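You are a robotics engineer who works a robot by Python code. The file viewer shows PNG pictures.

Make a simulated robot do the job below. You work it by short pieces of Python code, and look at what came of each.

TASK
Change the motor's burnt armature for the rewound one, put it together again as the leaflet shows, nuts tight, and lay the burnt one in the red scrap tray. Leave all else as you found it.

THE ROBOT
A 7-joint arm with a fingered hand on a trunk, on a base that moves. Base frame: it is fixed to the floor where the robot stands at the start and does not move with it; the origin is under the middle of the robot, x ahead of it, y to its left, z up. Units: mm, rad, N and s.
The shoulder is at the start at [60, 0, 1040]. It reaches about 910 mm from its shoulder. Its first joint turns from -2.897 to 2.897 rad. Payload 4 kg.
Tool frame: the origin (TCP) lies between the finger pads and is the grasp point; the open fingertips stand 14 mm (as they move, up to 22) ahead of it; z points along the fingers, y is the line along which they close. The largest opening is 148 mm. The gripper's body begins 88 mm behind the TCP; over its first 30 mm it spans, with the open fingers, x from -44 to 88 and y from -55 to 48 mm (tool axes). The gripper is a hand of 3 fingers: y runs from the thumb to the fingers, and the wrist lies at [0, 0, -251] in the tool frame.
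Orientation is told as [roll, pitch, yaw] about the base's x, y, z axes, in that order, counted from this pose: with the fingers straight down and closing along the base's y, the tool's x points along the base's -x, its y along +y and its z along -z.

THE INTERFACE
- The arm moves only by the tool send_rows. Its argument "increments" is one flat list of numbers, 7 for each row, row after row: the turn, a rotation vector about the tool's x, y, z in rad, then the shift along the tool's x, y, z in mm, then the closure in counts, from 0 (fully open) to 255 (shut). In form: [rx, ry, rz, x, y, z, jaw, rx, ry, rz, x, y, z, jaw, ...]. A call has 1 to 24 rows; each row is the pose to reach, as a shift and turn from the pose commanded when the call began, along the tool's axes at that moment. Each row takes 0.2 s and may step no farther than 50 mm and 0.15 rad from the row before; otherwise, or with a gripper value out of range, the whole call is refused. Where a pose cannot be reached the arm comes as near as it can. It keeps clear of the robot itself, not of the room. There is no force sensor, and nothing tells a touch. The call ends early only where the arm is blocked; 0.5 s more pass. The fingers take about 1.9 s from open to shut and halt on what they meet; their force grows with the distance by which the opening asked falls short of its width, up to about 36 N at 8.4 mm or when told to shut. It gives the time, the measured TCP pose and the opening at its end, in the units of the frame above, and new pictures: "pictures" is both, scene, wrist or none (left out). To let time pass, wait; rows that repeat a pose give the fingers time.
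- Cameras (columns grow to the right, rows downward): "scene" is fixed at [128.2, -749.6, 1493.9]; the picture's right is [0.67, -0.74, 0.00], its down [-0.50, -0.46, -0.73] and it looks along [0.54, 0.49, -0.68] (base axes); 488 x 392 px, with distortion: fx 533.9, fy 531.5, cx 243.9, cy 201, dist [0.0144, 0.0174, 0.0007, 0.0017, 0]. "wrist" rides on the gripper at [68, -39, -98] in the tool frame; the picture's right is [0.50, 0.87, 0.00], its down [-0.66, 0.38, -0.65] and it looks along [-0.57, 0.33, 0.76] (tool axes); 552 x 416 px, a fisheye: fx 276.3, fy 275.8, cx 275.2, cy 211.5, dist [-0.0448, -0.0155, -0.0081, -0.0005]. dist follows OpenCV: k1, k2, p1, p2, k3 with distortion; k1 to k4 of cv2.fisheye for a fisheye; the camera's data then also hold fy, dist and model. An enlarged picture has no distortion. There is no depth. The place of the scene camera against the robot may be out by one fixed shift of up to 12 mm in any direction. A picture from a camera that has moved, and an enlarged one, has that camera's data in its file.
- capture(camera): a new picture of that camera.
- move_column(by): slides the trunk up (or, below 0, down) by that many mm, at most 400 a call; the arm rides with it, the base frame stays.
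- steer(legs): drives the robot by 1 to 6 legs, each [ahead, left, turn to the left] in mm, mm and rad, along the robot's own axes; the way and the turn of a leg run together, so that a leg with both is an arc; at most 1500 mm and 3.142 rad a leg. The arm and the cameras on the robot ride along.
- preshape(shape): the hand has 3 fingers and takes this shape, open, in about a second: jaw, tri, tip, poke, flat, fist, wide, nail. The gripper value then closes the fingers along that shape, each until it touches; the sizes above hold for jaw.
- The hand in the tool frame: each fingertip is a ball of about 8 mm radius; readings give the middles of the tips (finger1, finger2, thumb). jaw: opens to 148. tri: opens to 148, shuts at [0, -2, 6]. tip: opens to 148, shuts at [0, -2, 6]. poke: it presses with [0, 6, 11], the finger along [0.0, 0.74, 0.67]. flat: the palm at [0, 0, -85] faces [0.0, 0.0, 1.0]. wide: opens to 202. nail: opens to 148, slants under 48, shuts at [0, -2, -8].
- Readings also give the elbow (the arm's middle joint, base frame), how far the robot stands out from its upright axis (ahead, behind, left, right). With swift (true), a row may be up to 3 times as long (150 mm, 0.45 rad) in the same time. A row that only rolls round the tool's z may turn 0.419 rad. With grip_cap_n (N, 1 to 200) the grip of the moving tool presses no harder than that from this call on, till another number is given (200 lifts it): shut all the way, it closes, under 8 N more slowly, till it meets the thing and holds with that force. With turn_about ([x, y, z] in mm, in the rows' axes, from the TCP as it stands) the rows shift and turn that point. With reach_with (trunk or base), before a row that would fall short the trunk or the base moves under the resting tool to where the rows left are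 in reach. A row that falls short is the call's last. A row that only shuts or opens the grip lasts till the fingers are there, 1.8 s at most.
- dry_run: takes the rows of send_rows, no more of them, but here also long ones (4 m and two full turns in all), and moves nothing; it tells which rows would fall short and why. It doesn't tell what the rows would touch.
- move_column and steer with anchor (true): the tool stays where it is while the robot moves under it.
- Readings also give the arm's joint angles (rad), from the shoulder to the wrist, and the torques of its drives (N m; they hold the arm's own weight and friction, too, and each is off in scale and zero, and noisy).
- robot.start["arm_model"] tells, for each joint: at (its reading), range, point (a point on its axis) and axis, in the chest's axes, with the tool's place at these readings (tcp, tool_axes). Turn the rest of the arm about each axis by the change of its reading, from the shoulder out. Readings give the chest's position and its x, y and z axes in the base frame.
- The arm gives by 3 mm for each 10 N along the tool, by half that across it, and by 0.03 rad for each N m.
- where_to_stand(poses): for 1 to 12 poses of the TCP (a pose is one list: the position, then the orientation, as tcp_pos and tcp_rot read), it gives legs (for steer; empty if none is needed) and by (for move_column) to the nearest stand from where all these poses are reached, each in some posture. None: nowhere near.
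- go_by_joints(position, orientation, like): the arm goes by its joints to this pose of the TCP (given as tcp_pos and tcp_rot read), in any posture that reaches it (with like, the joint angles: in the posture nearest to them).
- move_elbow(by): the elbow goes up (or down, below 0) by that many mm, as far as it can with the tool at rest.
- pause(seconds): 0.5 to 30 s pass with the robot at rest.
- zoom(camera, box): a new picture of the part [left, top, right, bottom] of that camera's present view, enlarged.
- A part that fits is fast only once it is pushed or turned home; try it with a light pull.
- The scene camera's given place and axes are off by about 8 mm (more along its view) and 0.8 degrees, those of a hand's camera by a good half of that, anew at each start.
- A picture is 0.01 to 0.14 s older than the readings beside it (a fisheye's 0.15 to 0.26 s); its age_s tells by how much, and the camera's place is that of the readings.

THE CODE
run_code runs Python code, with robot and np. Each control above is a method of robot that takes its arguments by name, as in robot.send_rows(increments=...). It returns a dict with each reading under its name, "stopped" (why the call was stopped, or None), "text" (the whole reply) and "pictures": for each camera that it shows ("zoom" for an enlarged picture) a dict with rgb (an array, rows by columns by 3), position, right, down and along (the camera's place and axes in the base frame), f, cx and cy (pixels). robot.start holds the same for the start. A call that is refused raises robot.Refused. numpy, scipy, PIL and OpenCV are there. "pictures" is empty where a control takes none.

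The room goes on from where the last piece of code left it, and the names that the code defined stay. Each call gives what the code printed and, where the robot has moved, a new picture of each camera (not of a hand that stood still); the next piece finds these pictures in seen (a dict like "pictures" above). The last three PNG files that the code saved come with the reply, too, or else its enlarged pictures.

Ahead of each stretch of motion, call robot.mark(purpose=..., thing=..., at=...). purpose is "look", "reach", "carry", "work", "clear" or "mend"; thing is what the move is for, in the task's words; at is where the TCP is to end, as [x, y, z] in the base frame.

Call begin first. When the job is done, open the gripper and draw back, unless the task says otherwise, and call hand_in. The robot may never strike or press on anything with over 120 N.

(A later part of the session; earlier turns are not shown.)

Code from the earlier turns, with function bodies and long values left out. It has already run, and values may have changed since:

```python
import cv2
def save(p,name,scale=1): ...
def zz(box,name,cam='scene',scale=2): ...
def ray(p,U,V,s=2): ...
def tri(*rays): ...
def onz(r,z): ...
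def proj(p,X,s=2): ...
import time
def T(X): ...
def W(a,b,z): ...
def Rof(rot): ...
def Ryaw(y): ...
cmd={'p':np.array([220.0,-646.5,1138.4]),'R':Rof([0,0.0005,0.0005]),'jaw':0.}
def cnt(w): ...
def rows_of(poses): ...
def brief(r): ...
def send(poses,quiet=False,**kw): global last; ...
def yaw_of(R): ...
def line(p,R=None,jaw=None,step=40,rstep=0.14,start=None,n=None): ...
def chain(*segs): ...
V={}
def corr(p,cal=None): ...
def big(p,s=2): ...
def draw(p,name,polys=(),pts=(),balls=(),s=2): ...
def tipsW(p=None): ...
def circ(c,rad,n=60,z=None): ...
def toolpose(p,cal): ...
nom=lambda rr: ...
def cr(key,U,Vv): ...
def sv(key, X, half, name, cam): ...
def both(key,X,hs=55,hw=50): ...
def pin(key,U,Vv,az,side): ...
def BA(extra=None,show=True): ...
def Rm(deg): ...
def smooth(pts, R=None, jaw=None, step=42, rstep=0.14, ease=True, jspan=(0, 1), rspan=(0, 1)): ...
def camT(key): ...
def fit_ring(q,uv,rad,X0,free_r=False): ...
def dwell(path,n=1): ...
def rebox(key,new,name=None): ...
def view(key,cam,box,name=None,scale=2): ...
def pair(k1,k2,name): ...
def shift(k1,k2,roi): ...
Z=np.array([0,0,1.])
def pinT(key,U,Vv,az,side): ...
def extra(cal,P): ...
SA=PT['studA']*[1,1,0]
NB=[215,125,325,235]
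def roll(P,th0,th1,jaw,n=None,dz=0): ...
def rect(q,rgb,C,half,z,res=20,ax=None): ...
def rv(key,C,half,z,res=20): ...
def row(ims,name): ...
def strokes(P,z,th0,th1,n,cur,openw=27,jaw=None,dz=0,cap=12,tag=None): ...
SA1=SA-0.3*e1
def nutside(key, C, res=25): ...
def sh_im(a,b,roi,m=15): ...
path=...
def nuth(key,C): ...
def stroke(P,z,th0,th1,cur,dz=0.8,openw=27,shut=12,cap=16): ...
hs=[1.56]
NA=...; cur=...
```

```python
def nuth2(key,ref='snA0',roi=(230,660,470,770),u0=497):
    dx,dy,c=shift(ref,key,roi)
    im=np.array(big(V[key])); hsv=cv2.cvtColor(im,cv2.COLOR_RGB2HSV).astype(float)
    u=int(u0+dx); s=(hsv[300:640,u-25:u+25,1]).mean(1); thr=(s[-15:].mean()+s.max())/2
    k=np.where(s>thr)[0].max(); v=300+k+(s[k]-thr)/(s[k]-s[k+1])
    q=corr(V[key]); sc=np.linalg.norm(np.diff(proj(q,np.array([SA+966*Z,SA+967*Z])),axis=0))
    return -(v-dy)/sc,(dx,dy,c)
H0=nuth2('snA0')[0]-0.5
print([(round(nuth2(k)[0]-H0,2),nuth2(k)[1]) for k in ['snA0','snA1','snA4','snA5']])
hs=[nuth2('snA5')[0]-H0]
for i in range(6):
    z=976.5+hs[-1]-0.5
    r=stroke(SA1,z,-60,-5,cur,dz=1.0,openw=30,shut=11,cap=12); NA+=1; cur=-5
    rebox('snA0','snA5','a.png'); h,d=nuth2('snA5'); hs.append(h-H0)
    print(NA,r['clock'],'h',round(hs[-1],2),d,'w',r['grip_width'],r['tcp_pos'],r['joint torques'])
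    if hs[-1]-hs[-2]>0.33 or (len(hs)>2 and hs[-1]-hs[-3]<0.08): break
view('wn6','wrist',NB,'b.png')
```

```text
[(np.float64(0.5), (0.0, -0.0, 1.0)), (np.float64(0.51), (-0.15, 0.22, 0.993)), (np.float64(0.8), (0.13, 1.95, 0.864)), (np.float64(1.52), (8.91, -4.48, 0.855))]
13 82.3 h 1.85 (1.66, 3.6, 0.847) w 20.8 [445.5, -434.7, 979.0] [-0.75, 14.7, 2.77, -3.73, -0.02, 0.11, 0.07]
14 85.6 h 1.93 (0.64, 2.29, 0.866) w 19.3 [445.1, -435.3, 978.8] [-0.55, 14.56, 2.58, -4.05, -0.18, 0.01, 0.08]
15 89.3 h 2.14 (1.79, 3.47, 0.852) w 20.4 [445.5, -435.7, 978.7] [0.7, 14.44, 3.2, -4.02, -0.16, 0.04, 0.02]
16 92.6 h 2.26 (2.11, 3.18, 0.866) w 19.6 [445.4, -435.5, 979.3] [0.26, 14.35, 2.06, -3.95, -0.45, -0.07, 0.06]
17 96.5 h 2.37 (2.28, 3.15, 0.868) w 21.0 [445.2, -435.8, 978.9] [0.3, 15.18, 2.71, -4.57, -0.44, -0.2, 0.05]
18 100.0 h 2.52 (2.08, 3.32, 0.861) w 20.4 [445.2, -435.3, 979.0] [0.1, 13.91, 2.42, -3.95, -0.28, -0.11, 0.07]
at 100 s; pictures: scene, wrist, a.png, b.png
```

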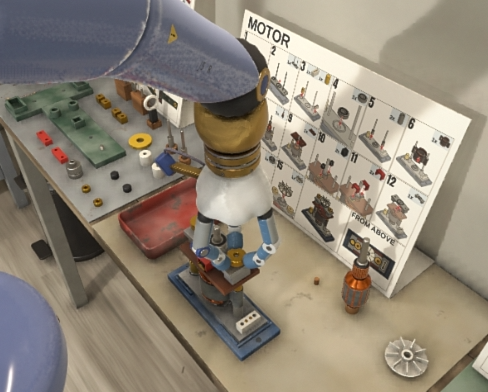

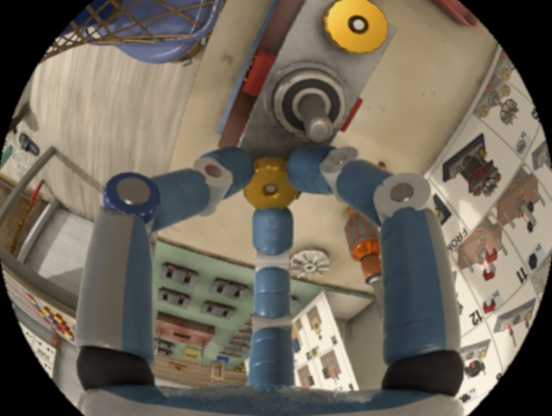

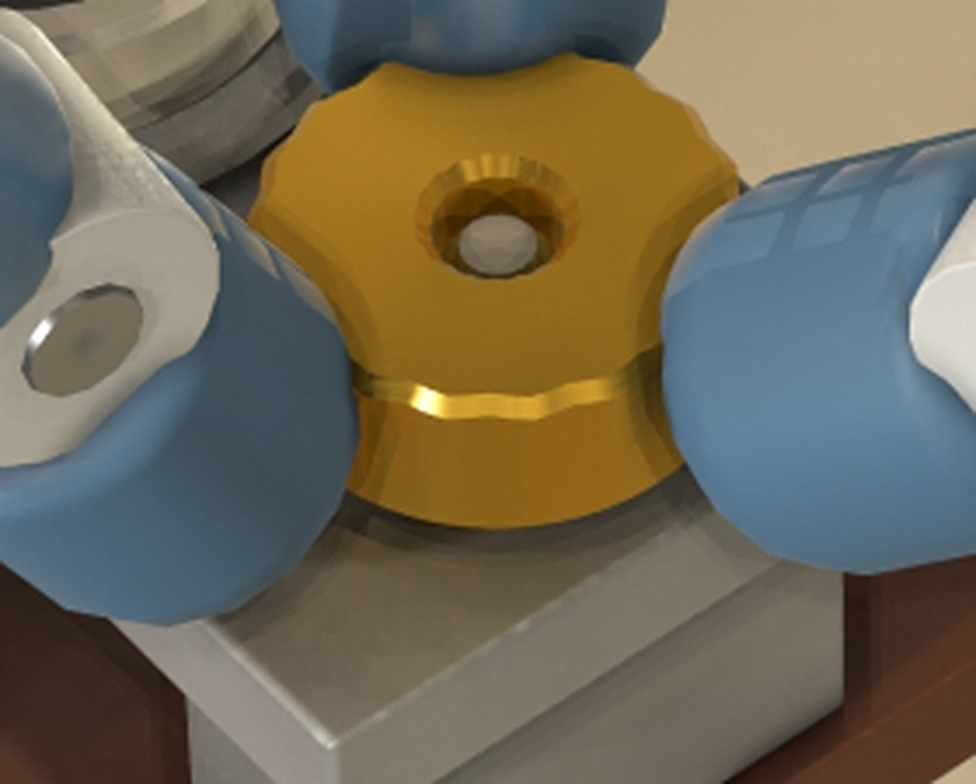

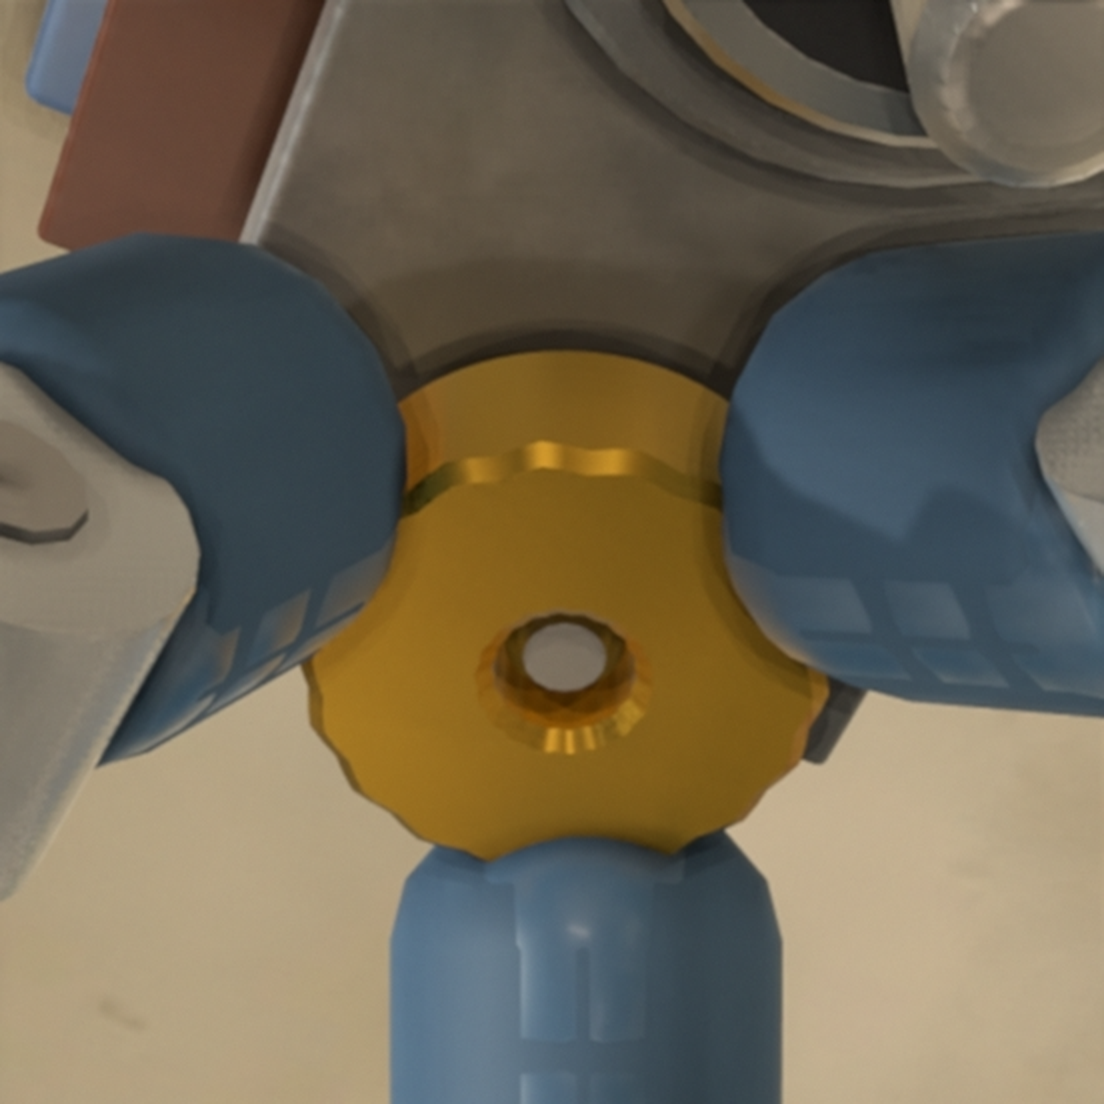

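```python
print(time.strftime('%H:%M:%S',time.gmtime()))
for i in range(8):
    z=976.5+hs[-1]-1.0
    r=stroke(SA1,z,-61,-3,cur,dz=1.2,openw=30,shut=11,cap=12); NA+=1; cur=-3
    rebox('snA0','snA5','a.png'); h,d=nuth2('snA5'); hs.append(h-H0)
    print(NA,r['clock'],'h',round(hs[-1],2),d,'w',r['grip_width'],r['tcp_pos'],r['joint torques'])
    if hs[-1]-hs[-2]>0.4 or hs[-1]-hs[-3]<0.08: break
view('wn6','wrist',NB,'b.png')
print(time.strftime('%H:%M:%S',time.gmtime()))
```

```text
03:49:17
19 103.9 h 2.47 (2.6, 3.07, 0.838) w 22.2 [445.0, -434.5, 978.8] [-1.19, 14.4, 3.25, -4.39, -0.11, -0.51, 0.01]
20 107.8 h 2.74 (1.97, 3.53, 0.855) w 21.1 [446.1, -434.0, 979.8] [2.04, 15.27, 2.0, -4.33, -0.61, 0.28, -0.02]
21 111.5 h 2.82 (1.77, 3.8, 0.842) w 20.6 [445.9, -435.3, 980.1] [-0.39, 14.2, 2.91, -3.98, 0.02, -0.05, 0.05]
22 115.0 h 3.06 (1.96, 3.56, 0.857) w 20.7 [446.1, -434.8, 979.9] [-0.6, 14.96, 3.07, -4.01, -0.21, -0.03, 0.07]
23 118.4 h 3.14 (8.83, -2.76, 0.864) w 20.6 [446.2, -434.8, 980.6] [0.73, 15.57, 2.94, -4.72, -0.53, -0.19, -0.01]
24 121.7 h 3.24 (2.5, 4.06, 0.861) w 20.9 [445.7, -433.6, 979.8] [1.72, 15.28, 2.02, -4.22, -0.62, 0.38, 0.04]
25 125.5 h 3.34 (2.34, 4.23, 0.851) w 20.1 [445.2, -435.5, 980.0] [0.24, 14.48, 3.45, -3.61, -0.16, 0.01, 0.05]
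26 129.0 h 3.59 (3.26, 4.58, 0.862) w 19.2 [445.5, -435.0, 979.8] [1.05, 14.98, 2.59, -4.76, -0.47, -0.07, 0.0]
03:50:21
at 129 s; pictures: scene, wrist, a.png, b.png
```

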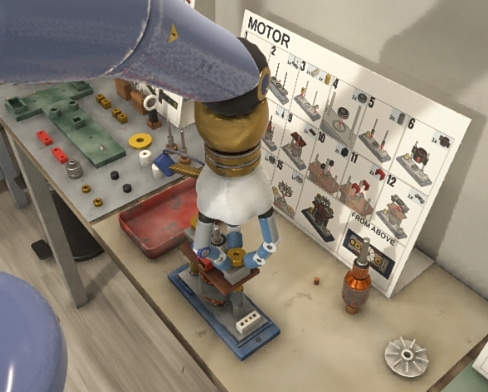

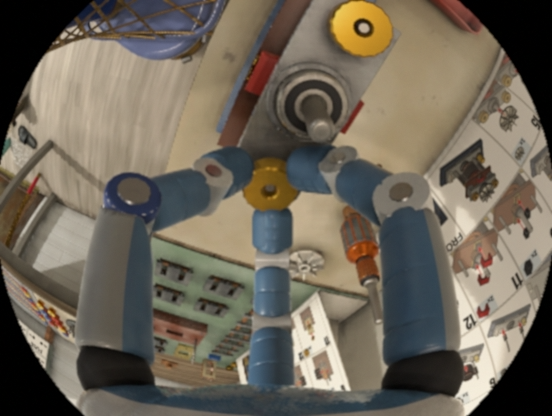

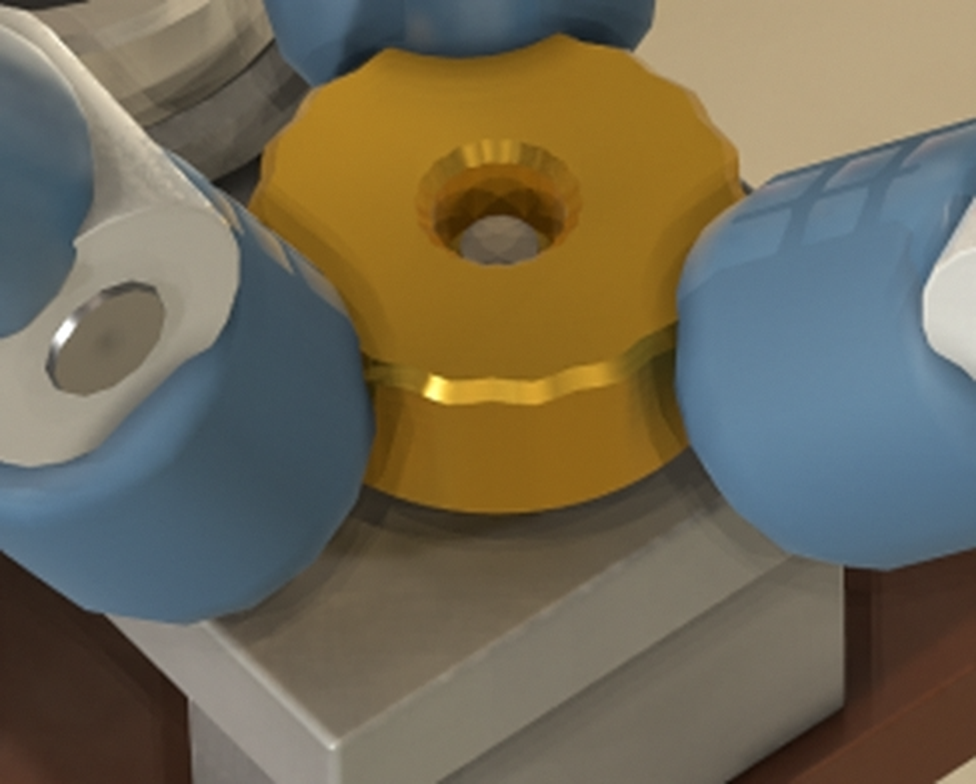

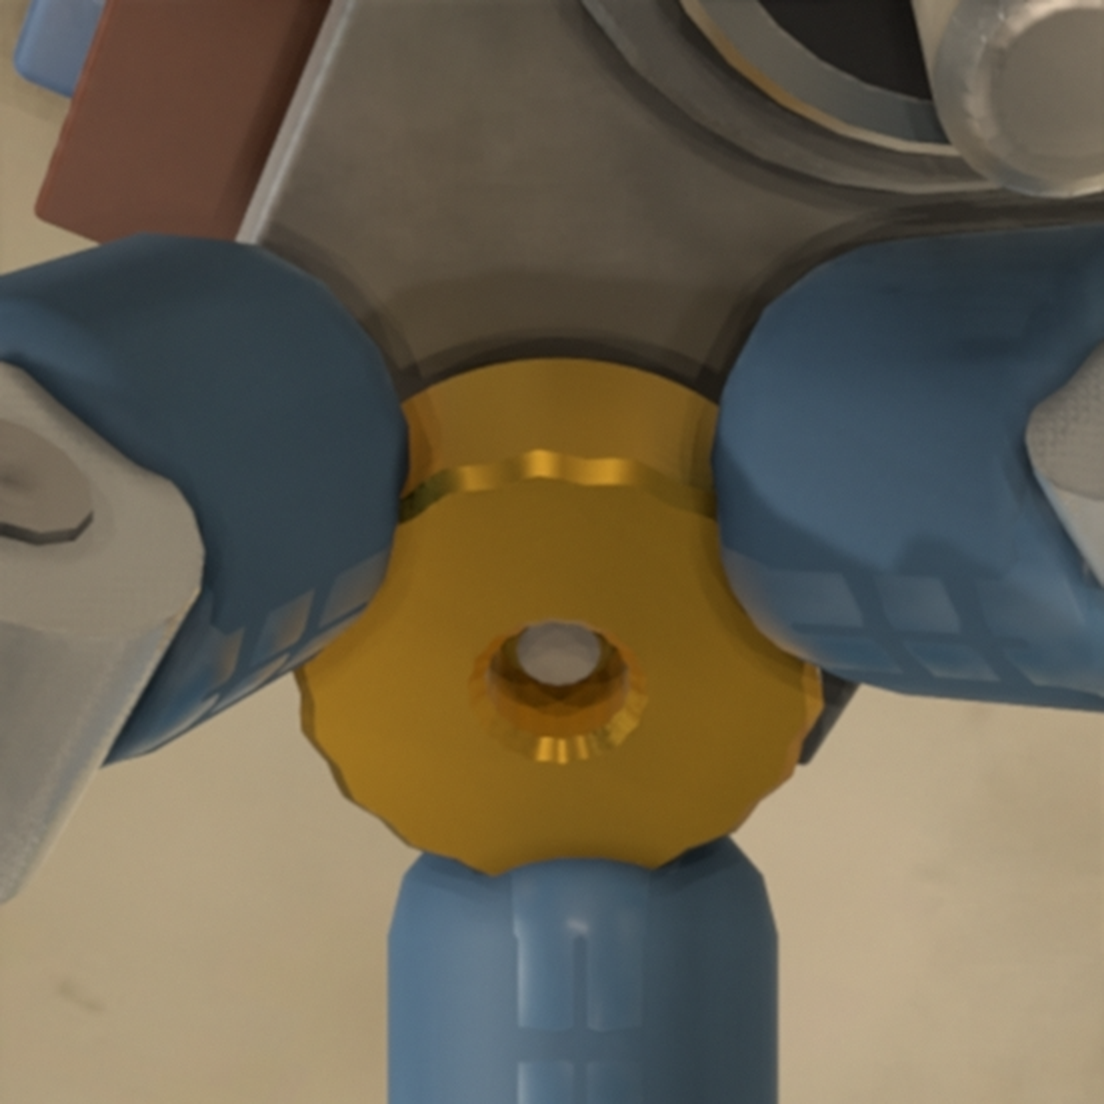

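```python
p=cmd['p']
path=[(p,Rm(-3),cnt(26)),(SA1+986*Z,Rm(-12),cnt(26)),(SA1+996*Z,Rm(-25),cnt(20)),(SA1+996*Z,Rm(-35),cnt(8)),(SA1+996*Z,Rm(-35),cnt(8)),(SA1+991*Z,Rm(-35),cnt(8)),(SA1+987.5*Z,Rm(-35),cnt(8))]
r=send(dwell(path),grip_cap_n=200)
rebox('snA0','snA6'); view('w25','wrist',[170,90,380,280])
r=send(dwell(roll(SA1+987.5*Z,-35,-5,cnt(8),n=2)))
rebox('snA0','snA7'); pair('snA6','snA7','b.png'); rebox('s21','s25','a.png'); view('w26','wrist',[170,90,380,280],'c.png')
```

```text
Traceback (most recent call last):
  File "code58", line 4, in <module>
    r=send(dwell(path),grip_cap_n=200)
  File "code11", line 20, in send
    r=robot.send_rows(increments=rows_of(ch),**kw)
Refused: row 2 steps farther than a row can; nothing moved
at 129 s; pictures: scene, wrist
```

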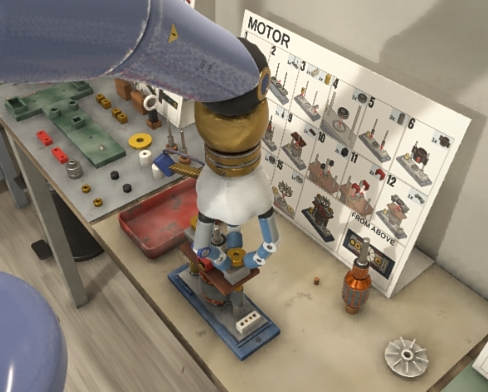

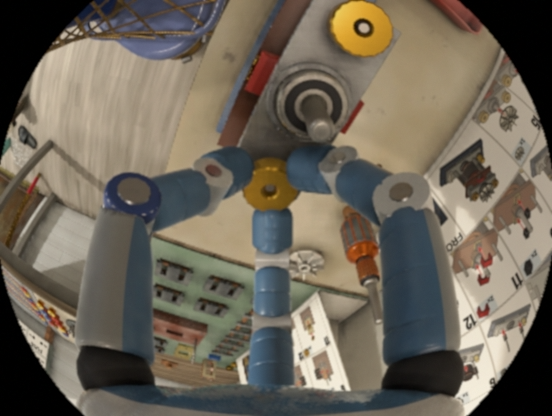

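```python
p=cmd['p']
path=[(p,Rm(-3),cnt(26)),(SA1+986*Z,Rm(-11),cnt(26)),(SA1+996*Z,Rm(-19),cnt(22)),(SA1+996*Z,Rm(-35),cnt(8)),(SA1+995*Z,Rm(-35),cnt(8)),(SA1+991*Z,Rm(-35),cnt(8)),(SA1+987.5*Z,Rm(-35),cnt(8))]
r=send(dwell(path),grip_cap_n=200)
rebox('snA0','snA6'); view('w25','wrist',[170,90,380,280])
r=send(dwell(roll(SA1+987.5*Z,-35,-5,cnt(8),n=2)))
rebox('snA0','snA7'); pair('snA6','snA7','b.png'); rebox('s21','s25','a.png'); view('w26','wrist',[170,90,380,280],'c.png')
```

```text
t 131.7 stop None tcp [444.9, -434.8, 990.7] rot [0.002, -0.001, -2.355] w 9.5 
 tips [[5.9, 3.3, 2.7], [-6.0, 3.0, 2.6], [-0.6, -8.7, 2.6]] 
 q [-1.939, -0.51, -2.091, 2.089, -0.588, 0.874, 0.977] tau [0.38, 12.48, 1.5, -2.55, -0.01, 0.12, 0.02] elbow [181.0, -466.1, 1425.9] 
 cmd [ 445.2 -434.2  987.5] err [-0.3 -0.6  3.2]
t 132.8 stop None tcp [446.3, -433.9, 992.0] rot [0.0, 0.004, -1.826] w 7.1 
 tips [[8.9, 5.9, 4.5], [-10.5, 4.5, 4.9], [-0.6, -9.7, 4.9]] 
 q [-1.864, -0.585, -1.974, 2.08, -0.679, 0.93, 0.529] tau [0.32, 10.54, 0.81, -1.47, -0.09, 0.48, 0.04] elbow [173.6, -490.0, 1413.8] 
 cmd [ 445.2 -434.2  987.5] err [1.1 0.3 4.5]
at 133 s; pictures: scene, wrist, b.png, a.png, c.png
```

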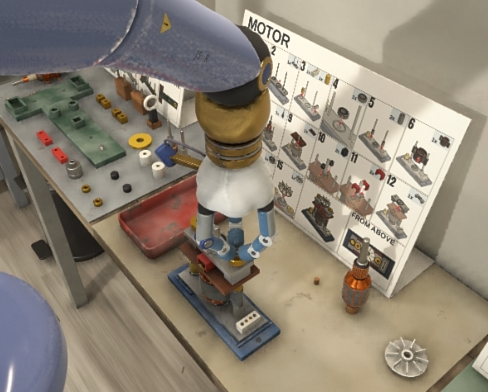

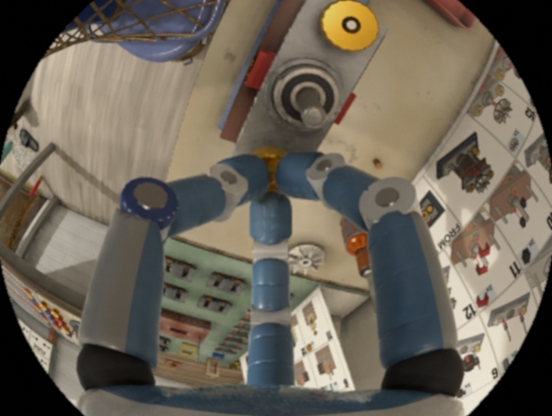

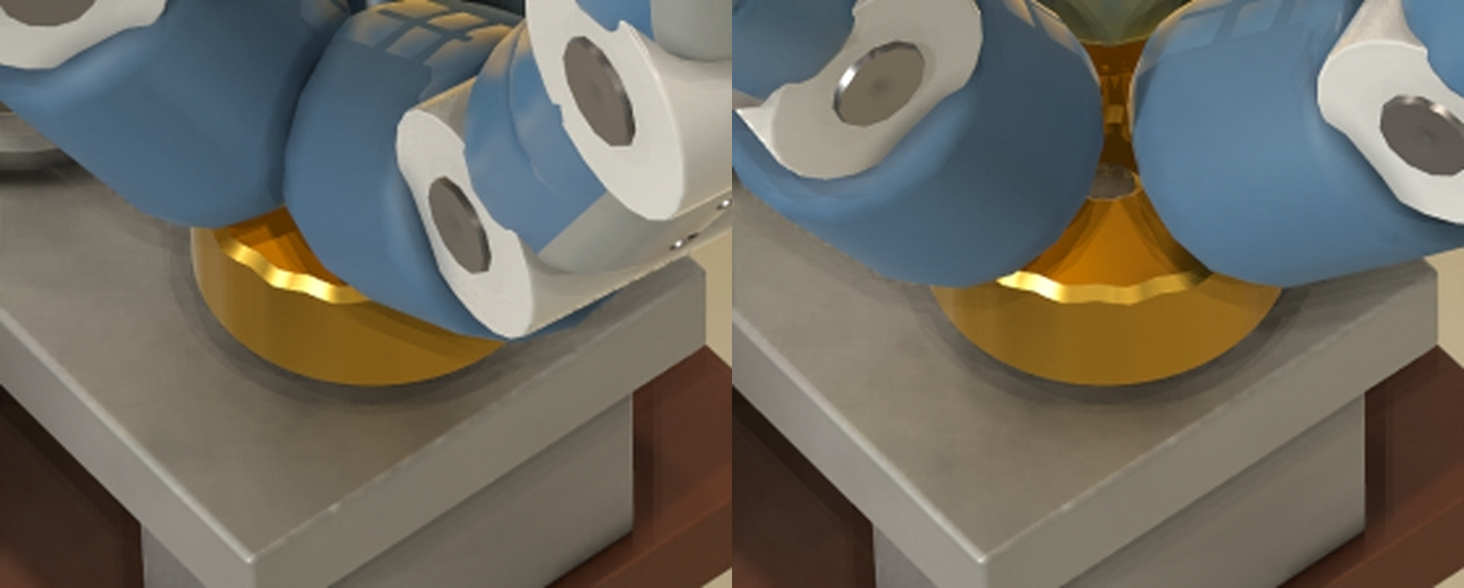

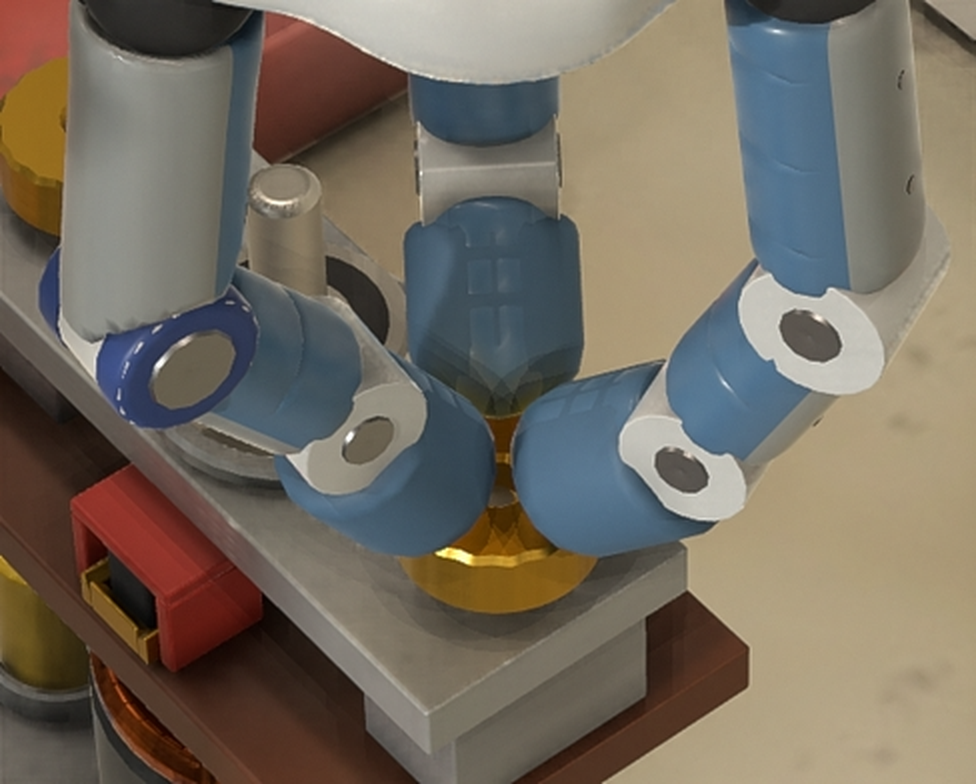

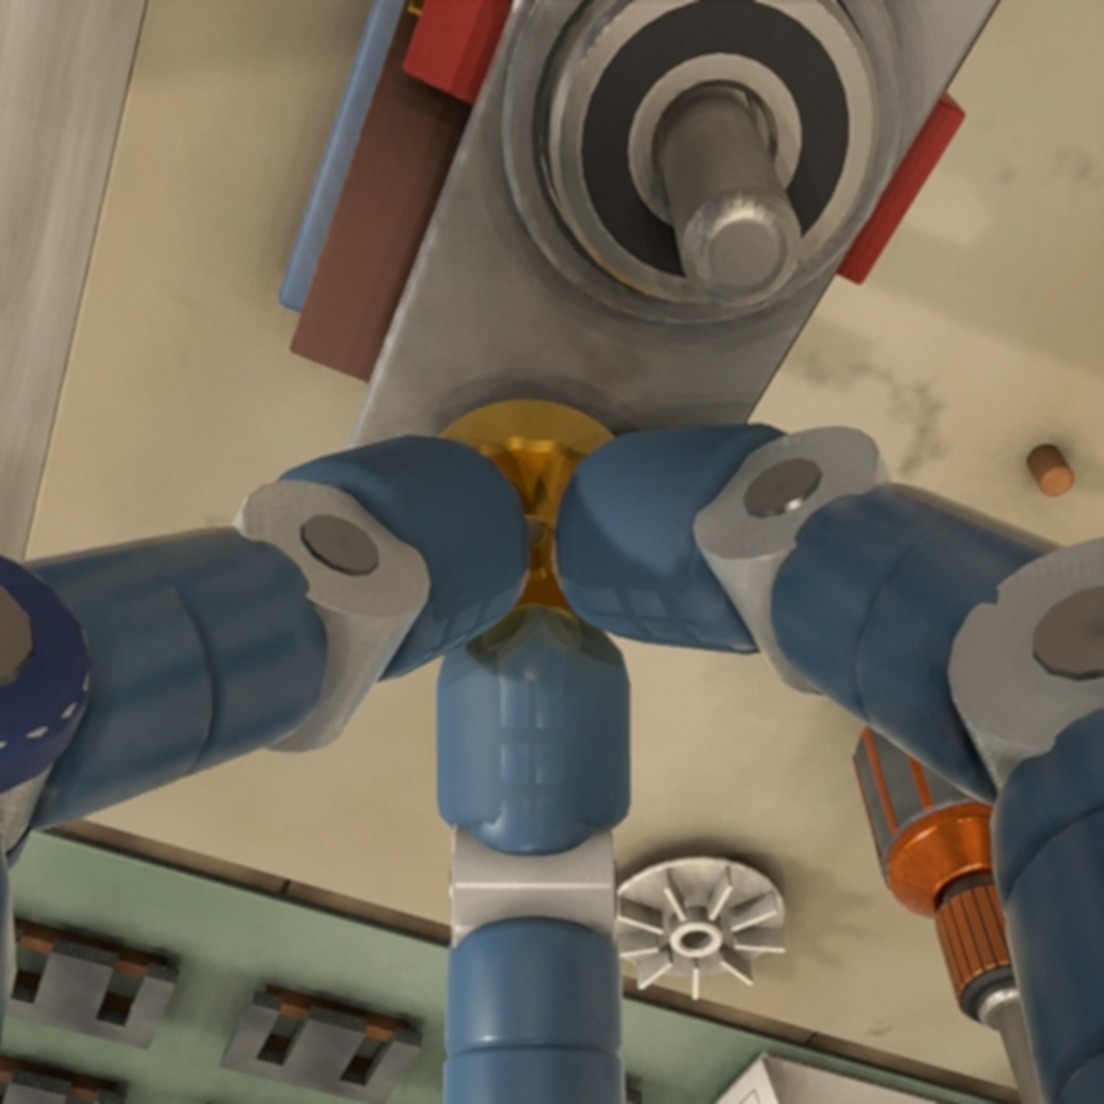

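```python
r=send(dwell(roll(SA1+987.5*Z,-5,5,cnt(8),n=1)))
rebox('snA0','snA8'); pair('snA7','snA8','b.png')
print(shift('snA7','snA8',[400,370,620,420]))
```

```text
t 133.7 stop None tcp [446.4, -436.5, 992.8] rot [0.007, 0.002, -1.654] w 8.5 
 tips [[10.2, 7.4, 5.9], [-9.7, 6.6, 6.3], [0.3, -13.4, 6.2]] 
 q [-1.838, -0.609, -1.932, 2.087, -0.717, 0.948, 0.391] tau [-0.99, 10.7, 1.4, -1.08, 0.16, 0.09, 0.05] elbow [168.6, -497.0, 1408.8] 
 cmd [ 445.2 -434.2  987.5] err [ 1.2 -2.3  5.3]
(50.0, 1.58, 0.277)
at 134 s; pictures: scene, wrist, b.png
```

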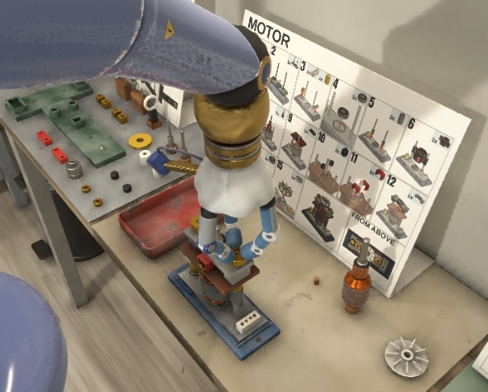

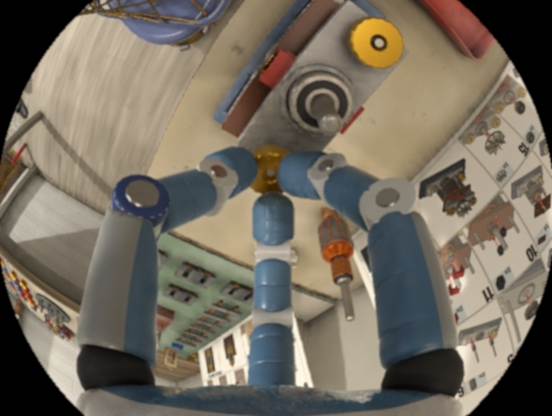

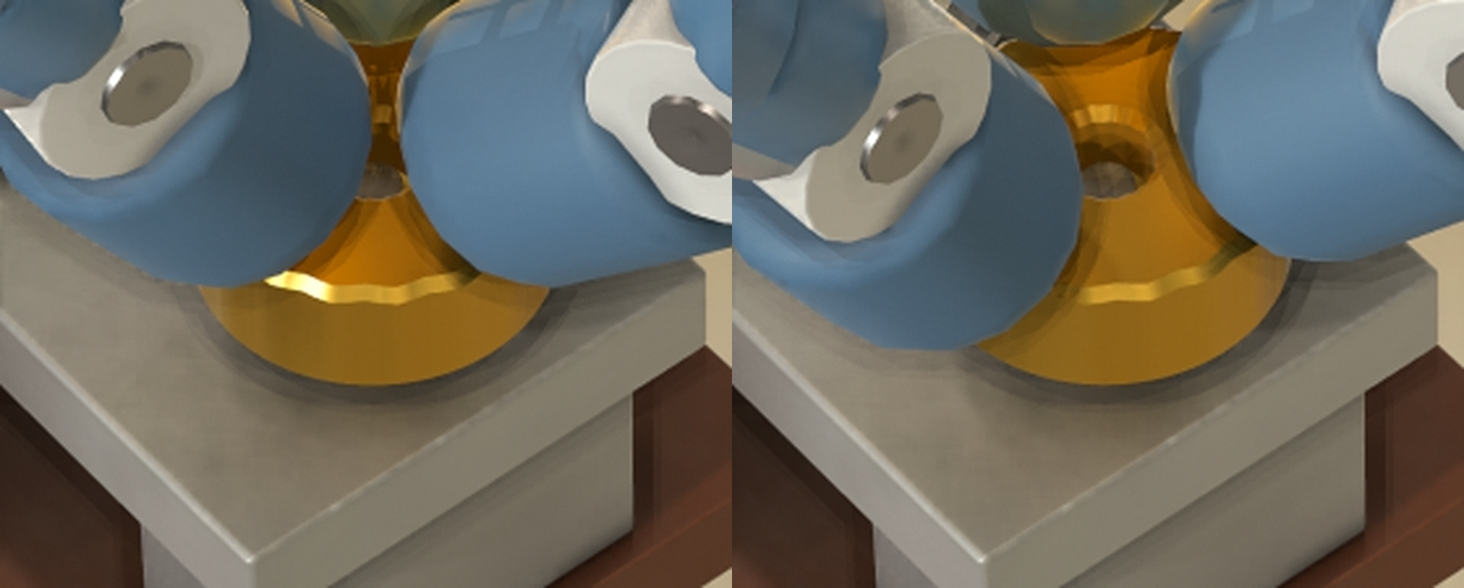

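```python
r=send(dwell(roll(SA1+988*Z,5,30,cnt(8),n=2)))
rebox('snA0','snA9'); pair('snA8','snA9','b.png'); sv('s26',W(0,-12,992),30,'a.png','scene'); view('w27','wrist',[260,90,420,240],'c.png')
```

```text
t 134.8 stop None tcp [447.6, -434.2, 992.2] rot [0.004, -0.003, -1.219] w 8.4 
 tips [[11.4, 7.0, 6.1], [-12.9, 7.8, 6.9], [0.0, -11.5, 5.6]] 
 q [-1.796, -0.691, -1.845, 2.086, -0.812, 1.009, 0.033] tau [0.29, 11.14, 0.9, -1.41, -0.1, 0.75, 0.02] elbow [168.1, -520.5, 1394.7] 
 cmd [ 445.2 -434.2  988. ] err [2.4 0.  4.2]
at 135 s; pictures: scene, wrist, b.png, a.png, c.png
```

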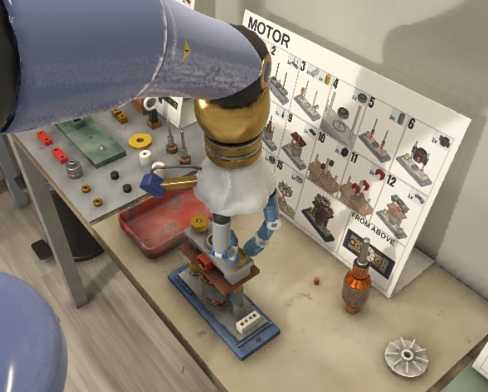

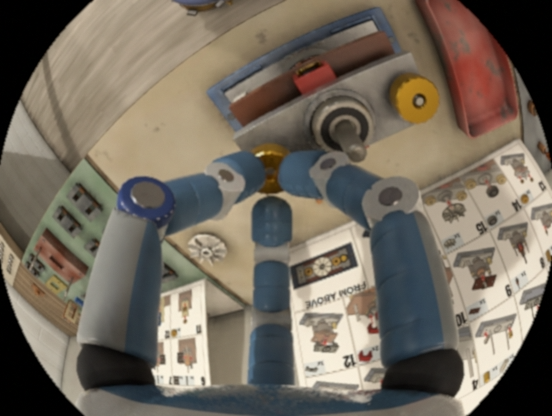

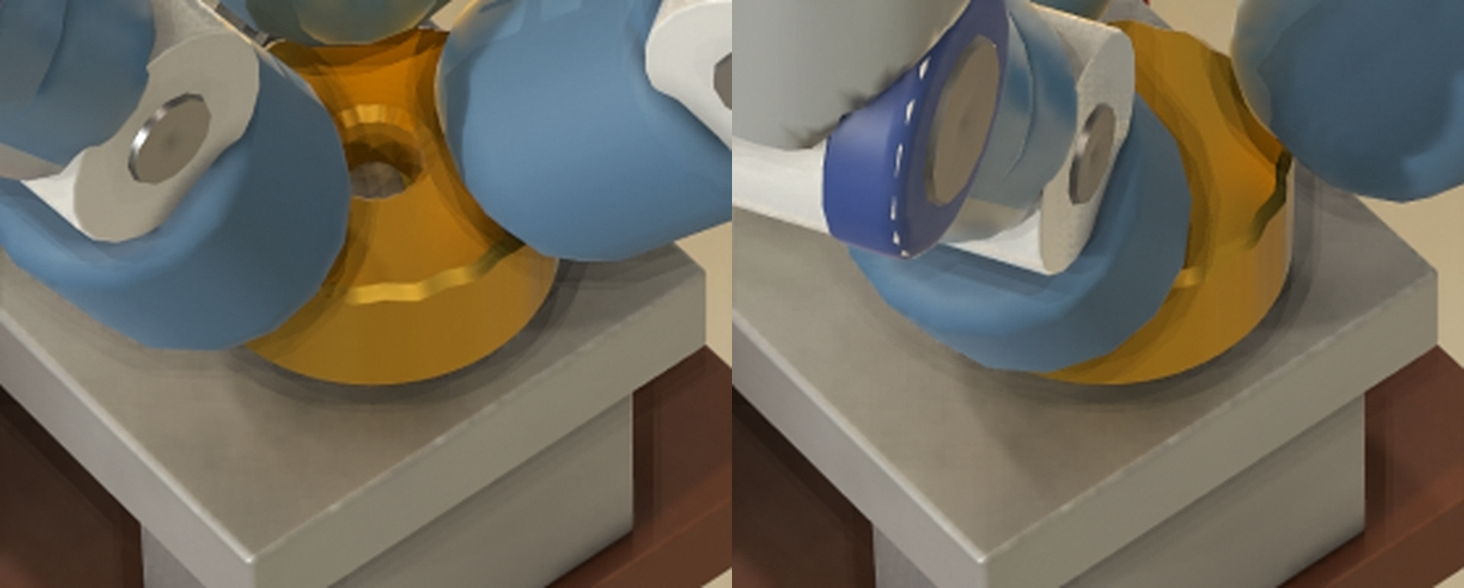

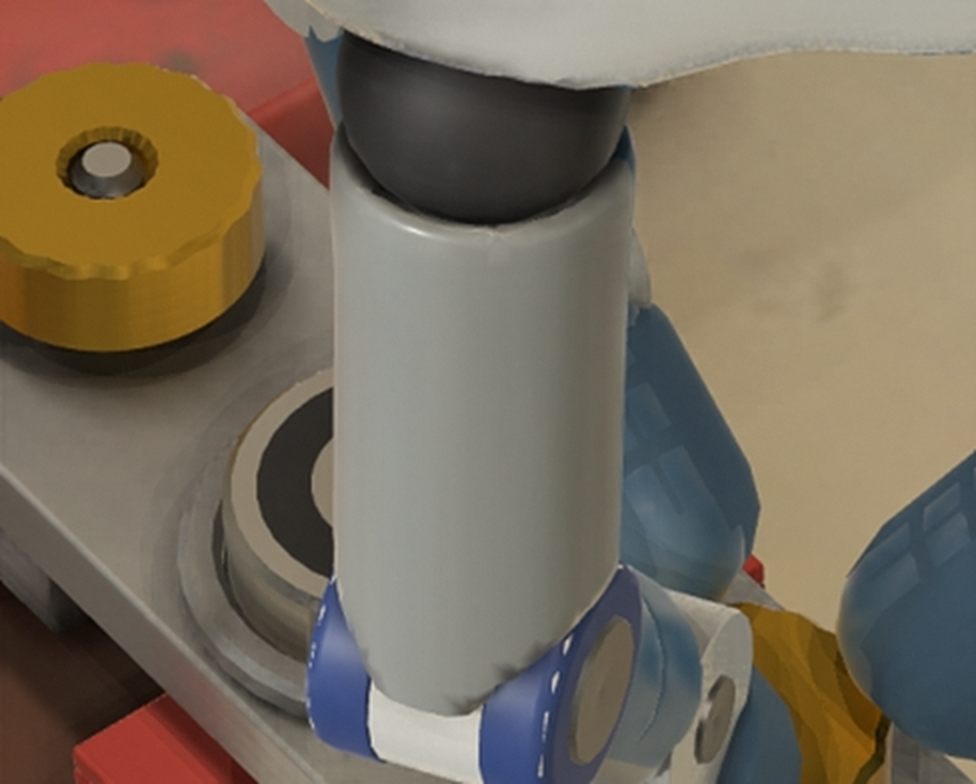

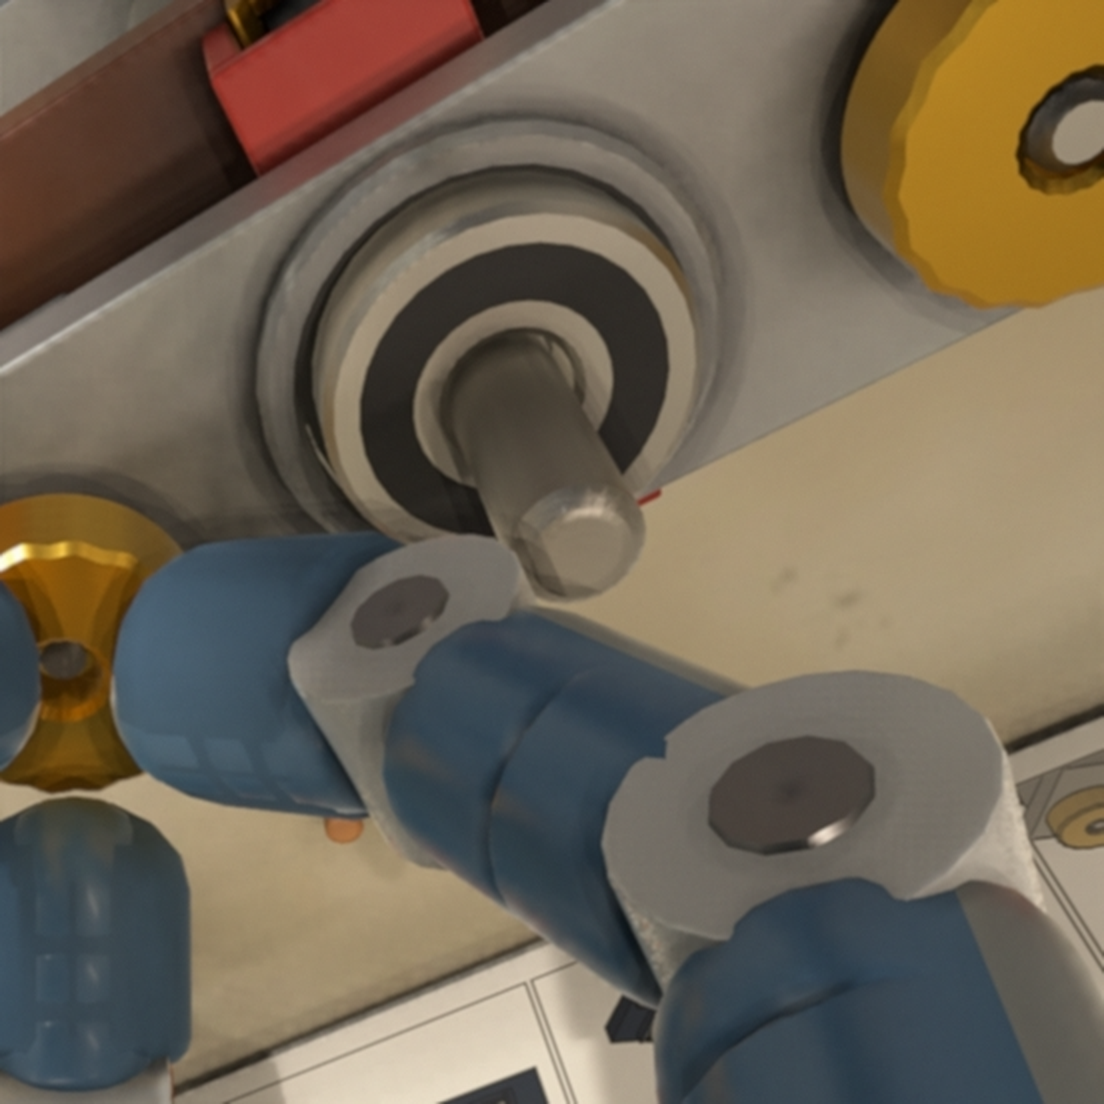

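```python
print([(round(nuth2(k)[0]-H0,2),nuth2(k)[1]) for k in ['snA5','snA7','snA8']])
JC=cnt(8)
r=send(roll(SA1+988*Z,30,115,JC,n=4),quiet=True); brief(r)
rebox('snA0','snA5','a.png'); print(nuth2('snA5')[0]-H0,nuth2('snA5')[1])
def spin(P,zp,zup,th0,th1,cur,jaw):
    path=[(P+zup*Z,Rm(cur),jaw)]+roll(P+zup*Z,cur,th0,jaw,n=int(np.ceil(abs(cur-th0)/23.5)))+[(P+zp*Z,Rm(th0),jaw)]
    send(path,quiet=True)
    return send(roll(P+zp*Z,th0,th1,jaw,n=int(np.ceil(abs(th1-th0)/23.5))),quiet=True)
r=spin(SA1,988.5,996,-130,115,115,JC); brief(r)
rebox('snA0','snA6','b.png'); print(nuth2('snA6')[0]-H0,nuth2('snA6')[1])
```

```text
[(np.float64(3.59), (3.26, 4.58, 0.862)), (np.float64(3.78), (3.12, 4.0, 0.984)), (np.float64(3.78), (3.21, 3.95, 0.977))]
t 136.1 stop None tcp [445.2, -432.6, 992.3] rot [0.003, -0.003, 0.264] w 8.3 
 tips [[11.1, 5.8, 5.9], [-10.8, 6.0, 6.9], [0.0, -11.5, 5.6]] 
 q [-1.735, -0.965, -1.627, 2.086, -1.045, 1.241, -1.26] tau [0.74, 14.43, 2.03, -2.01, -0.75, 0.2, 0.06] elbow [166.0, -579.7, 1329.2] 
 cmd [ 445.2 -434.2  988. ] err [0.  1.6 4.3]
4.050321662251584 (3.38, 3.82, 0.986)
t 141.7 stop None tcp [445.2, -435.1, 992.7] rot [0.003, -0.003, 0.257] w 7.7 
 tips [[9.6, 5.6, 5.5], [-10.2, 5.9, 5.5], [0.0, -11.5, 5.6]] 
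 q [-1.73, -1.121, -1.529, 2.084, -1.152, 1.386, -1.183] tau [-0.63, 15.08, 2.77, -1.09, -0.08, 0.23, 0.07] elbow [170.8, -601.4, 1284.6] 
 cmd [ 445.2 -434.2  988.5] err [ 0.  -0.9  4.2]
4.54772925254202 (3.19, 3.98, 0.983)
at 142 s; pictures: scene, wrist, a.png, b.png
```

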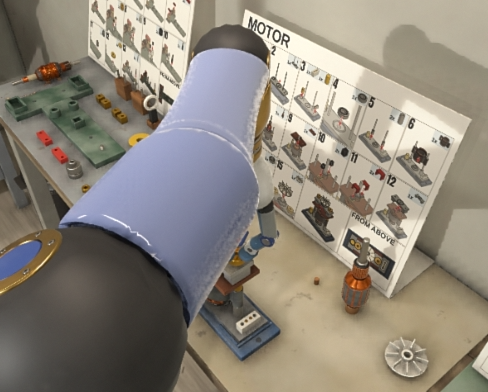

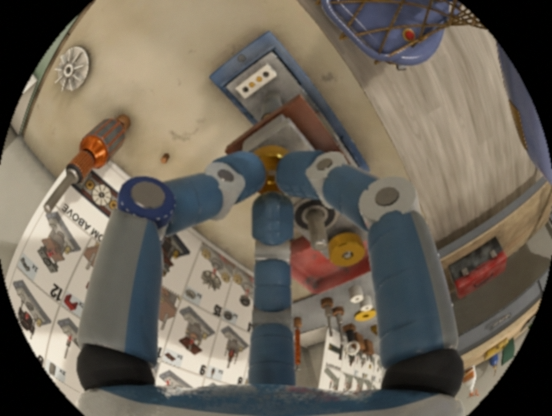

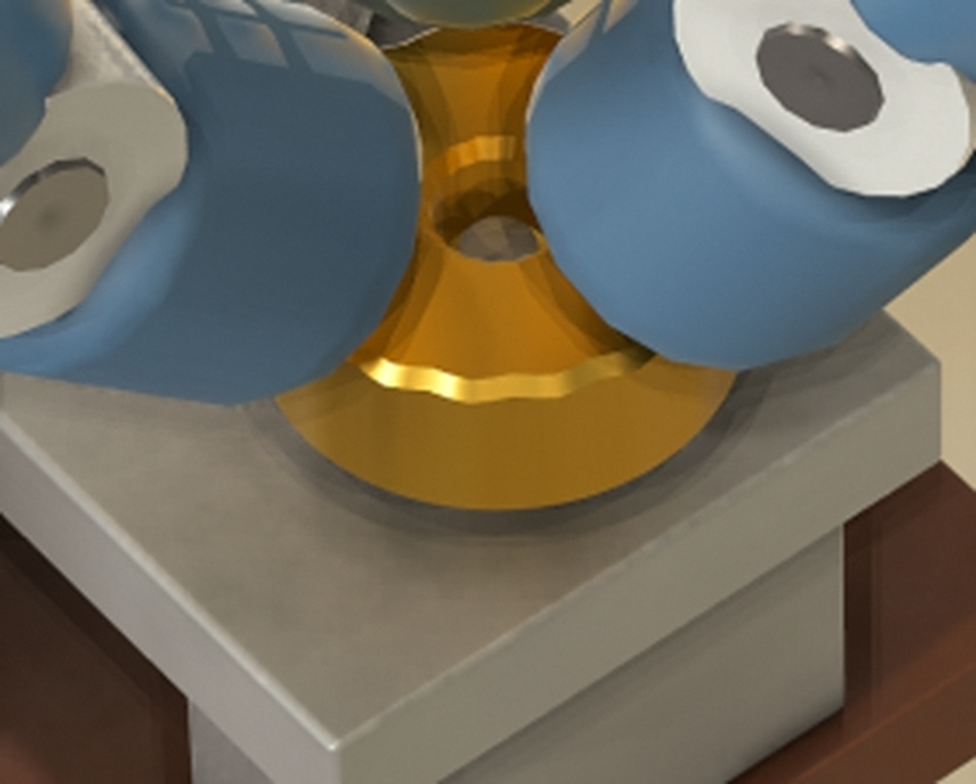

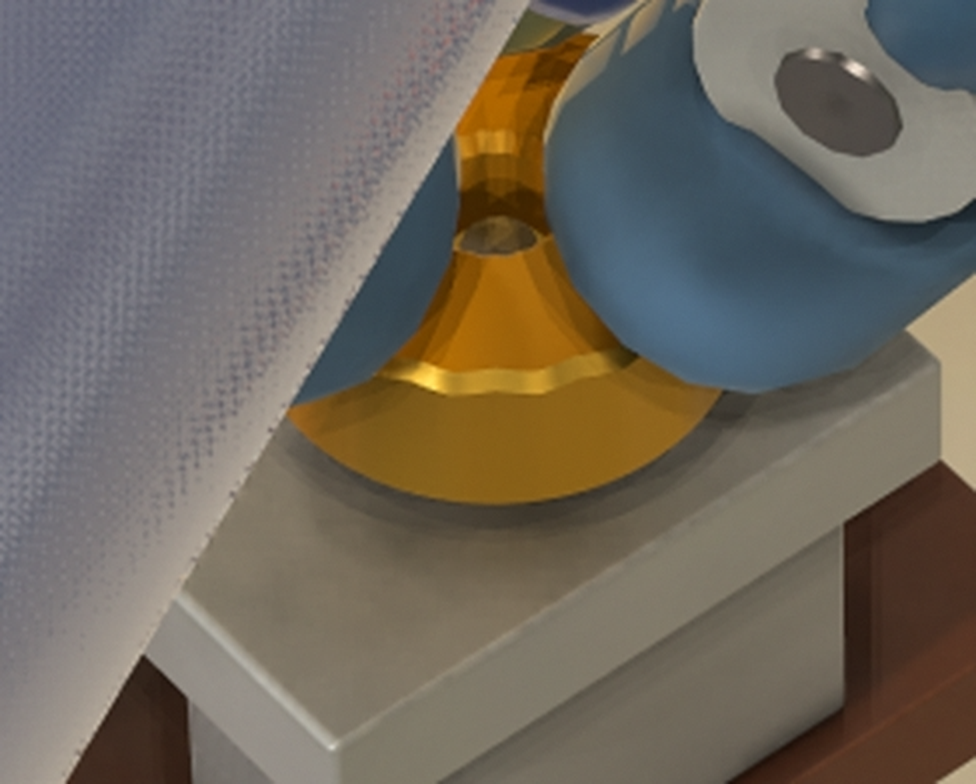

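```python
def windback(P,zup,cur,th0,jaw):
    return send([(P+zup*Z,Rm(cur),jaw)]+roll(P+zup*Z,cur,th0,jaw,n=int(np.ceil(abs(cur-th0)/23.5))),quiet=True)
def drive(P,zp,th0,th1,jaw):
    return send([(P+zp*Z,Rm(th0),jaw)]+roll(P+zp*Z,th0,th1,jaw,n=int(np.ceil(abs(th1-th0)/23.5))),quiet=True)
h=4.55; JC=cnt(10); cur=115
for i in range(5):
    r=windback(SA1,976.5+h+15,cur,-130,JC); cur=-130
    rebox('snA0','snA5','a.png'); hn,d=nuth2('snA5'); hn-=H0
    print(i,r['clock'],'h',round(hn,2),d,'q7',r['joint angles'][6],r['elbow'],r['tcp_pos'])
    if i>0 and (hn-h<0.2 or hn-h>1.0): break
    h=hn
    r=drive(SA1,976.5+h+7.3,-130,110,JC); cur=110; print('   ',r['tcp_pos'],r['joint torques'],r['fingertips'],r['elbow'])
```

```text
0 144.7 h 4.55 (3.36, 3.75, 0.984) q7 2.501 [182.1, -437.1, 1439.3] [446.6, -434.7, 997.6]
    [445.1, -435.0, 992.8] [-0.79, 15.25, 3.07, -1.52, 0.04, -0.02, -0.01] [[12.0, 6.4, 6.2], [-11.7, 7.2, 5.9], [0.3, -12.6, 5.6]] [164.7, -599.3, 1289.1]
1 150.4 h 4.29 (3.48, 3.66, 0.985) q7 2.505 [184.7, -434.5, 1441.1] [446.9, -435.1, 997.6]
at 150 s; pictures: scene, wrist, a.png
```

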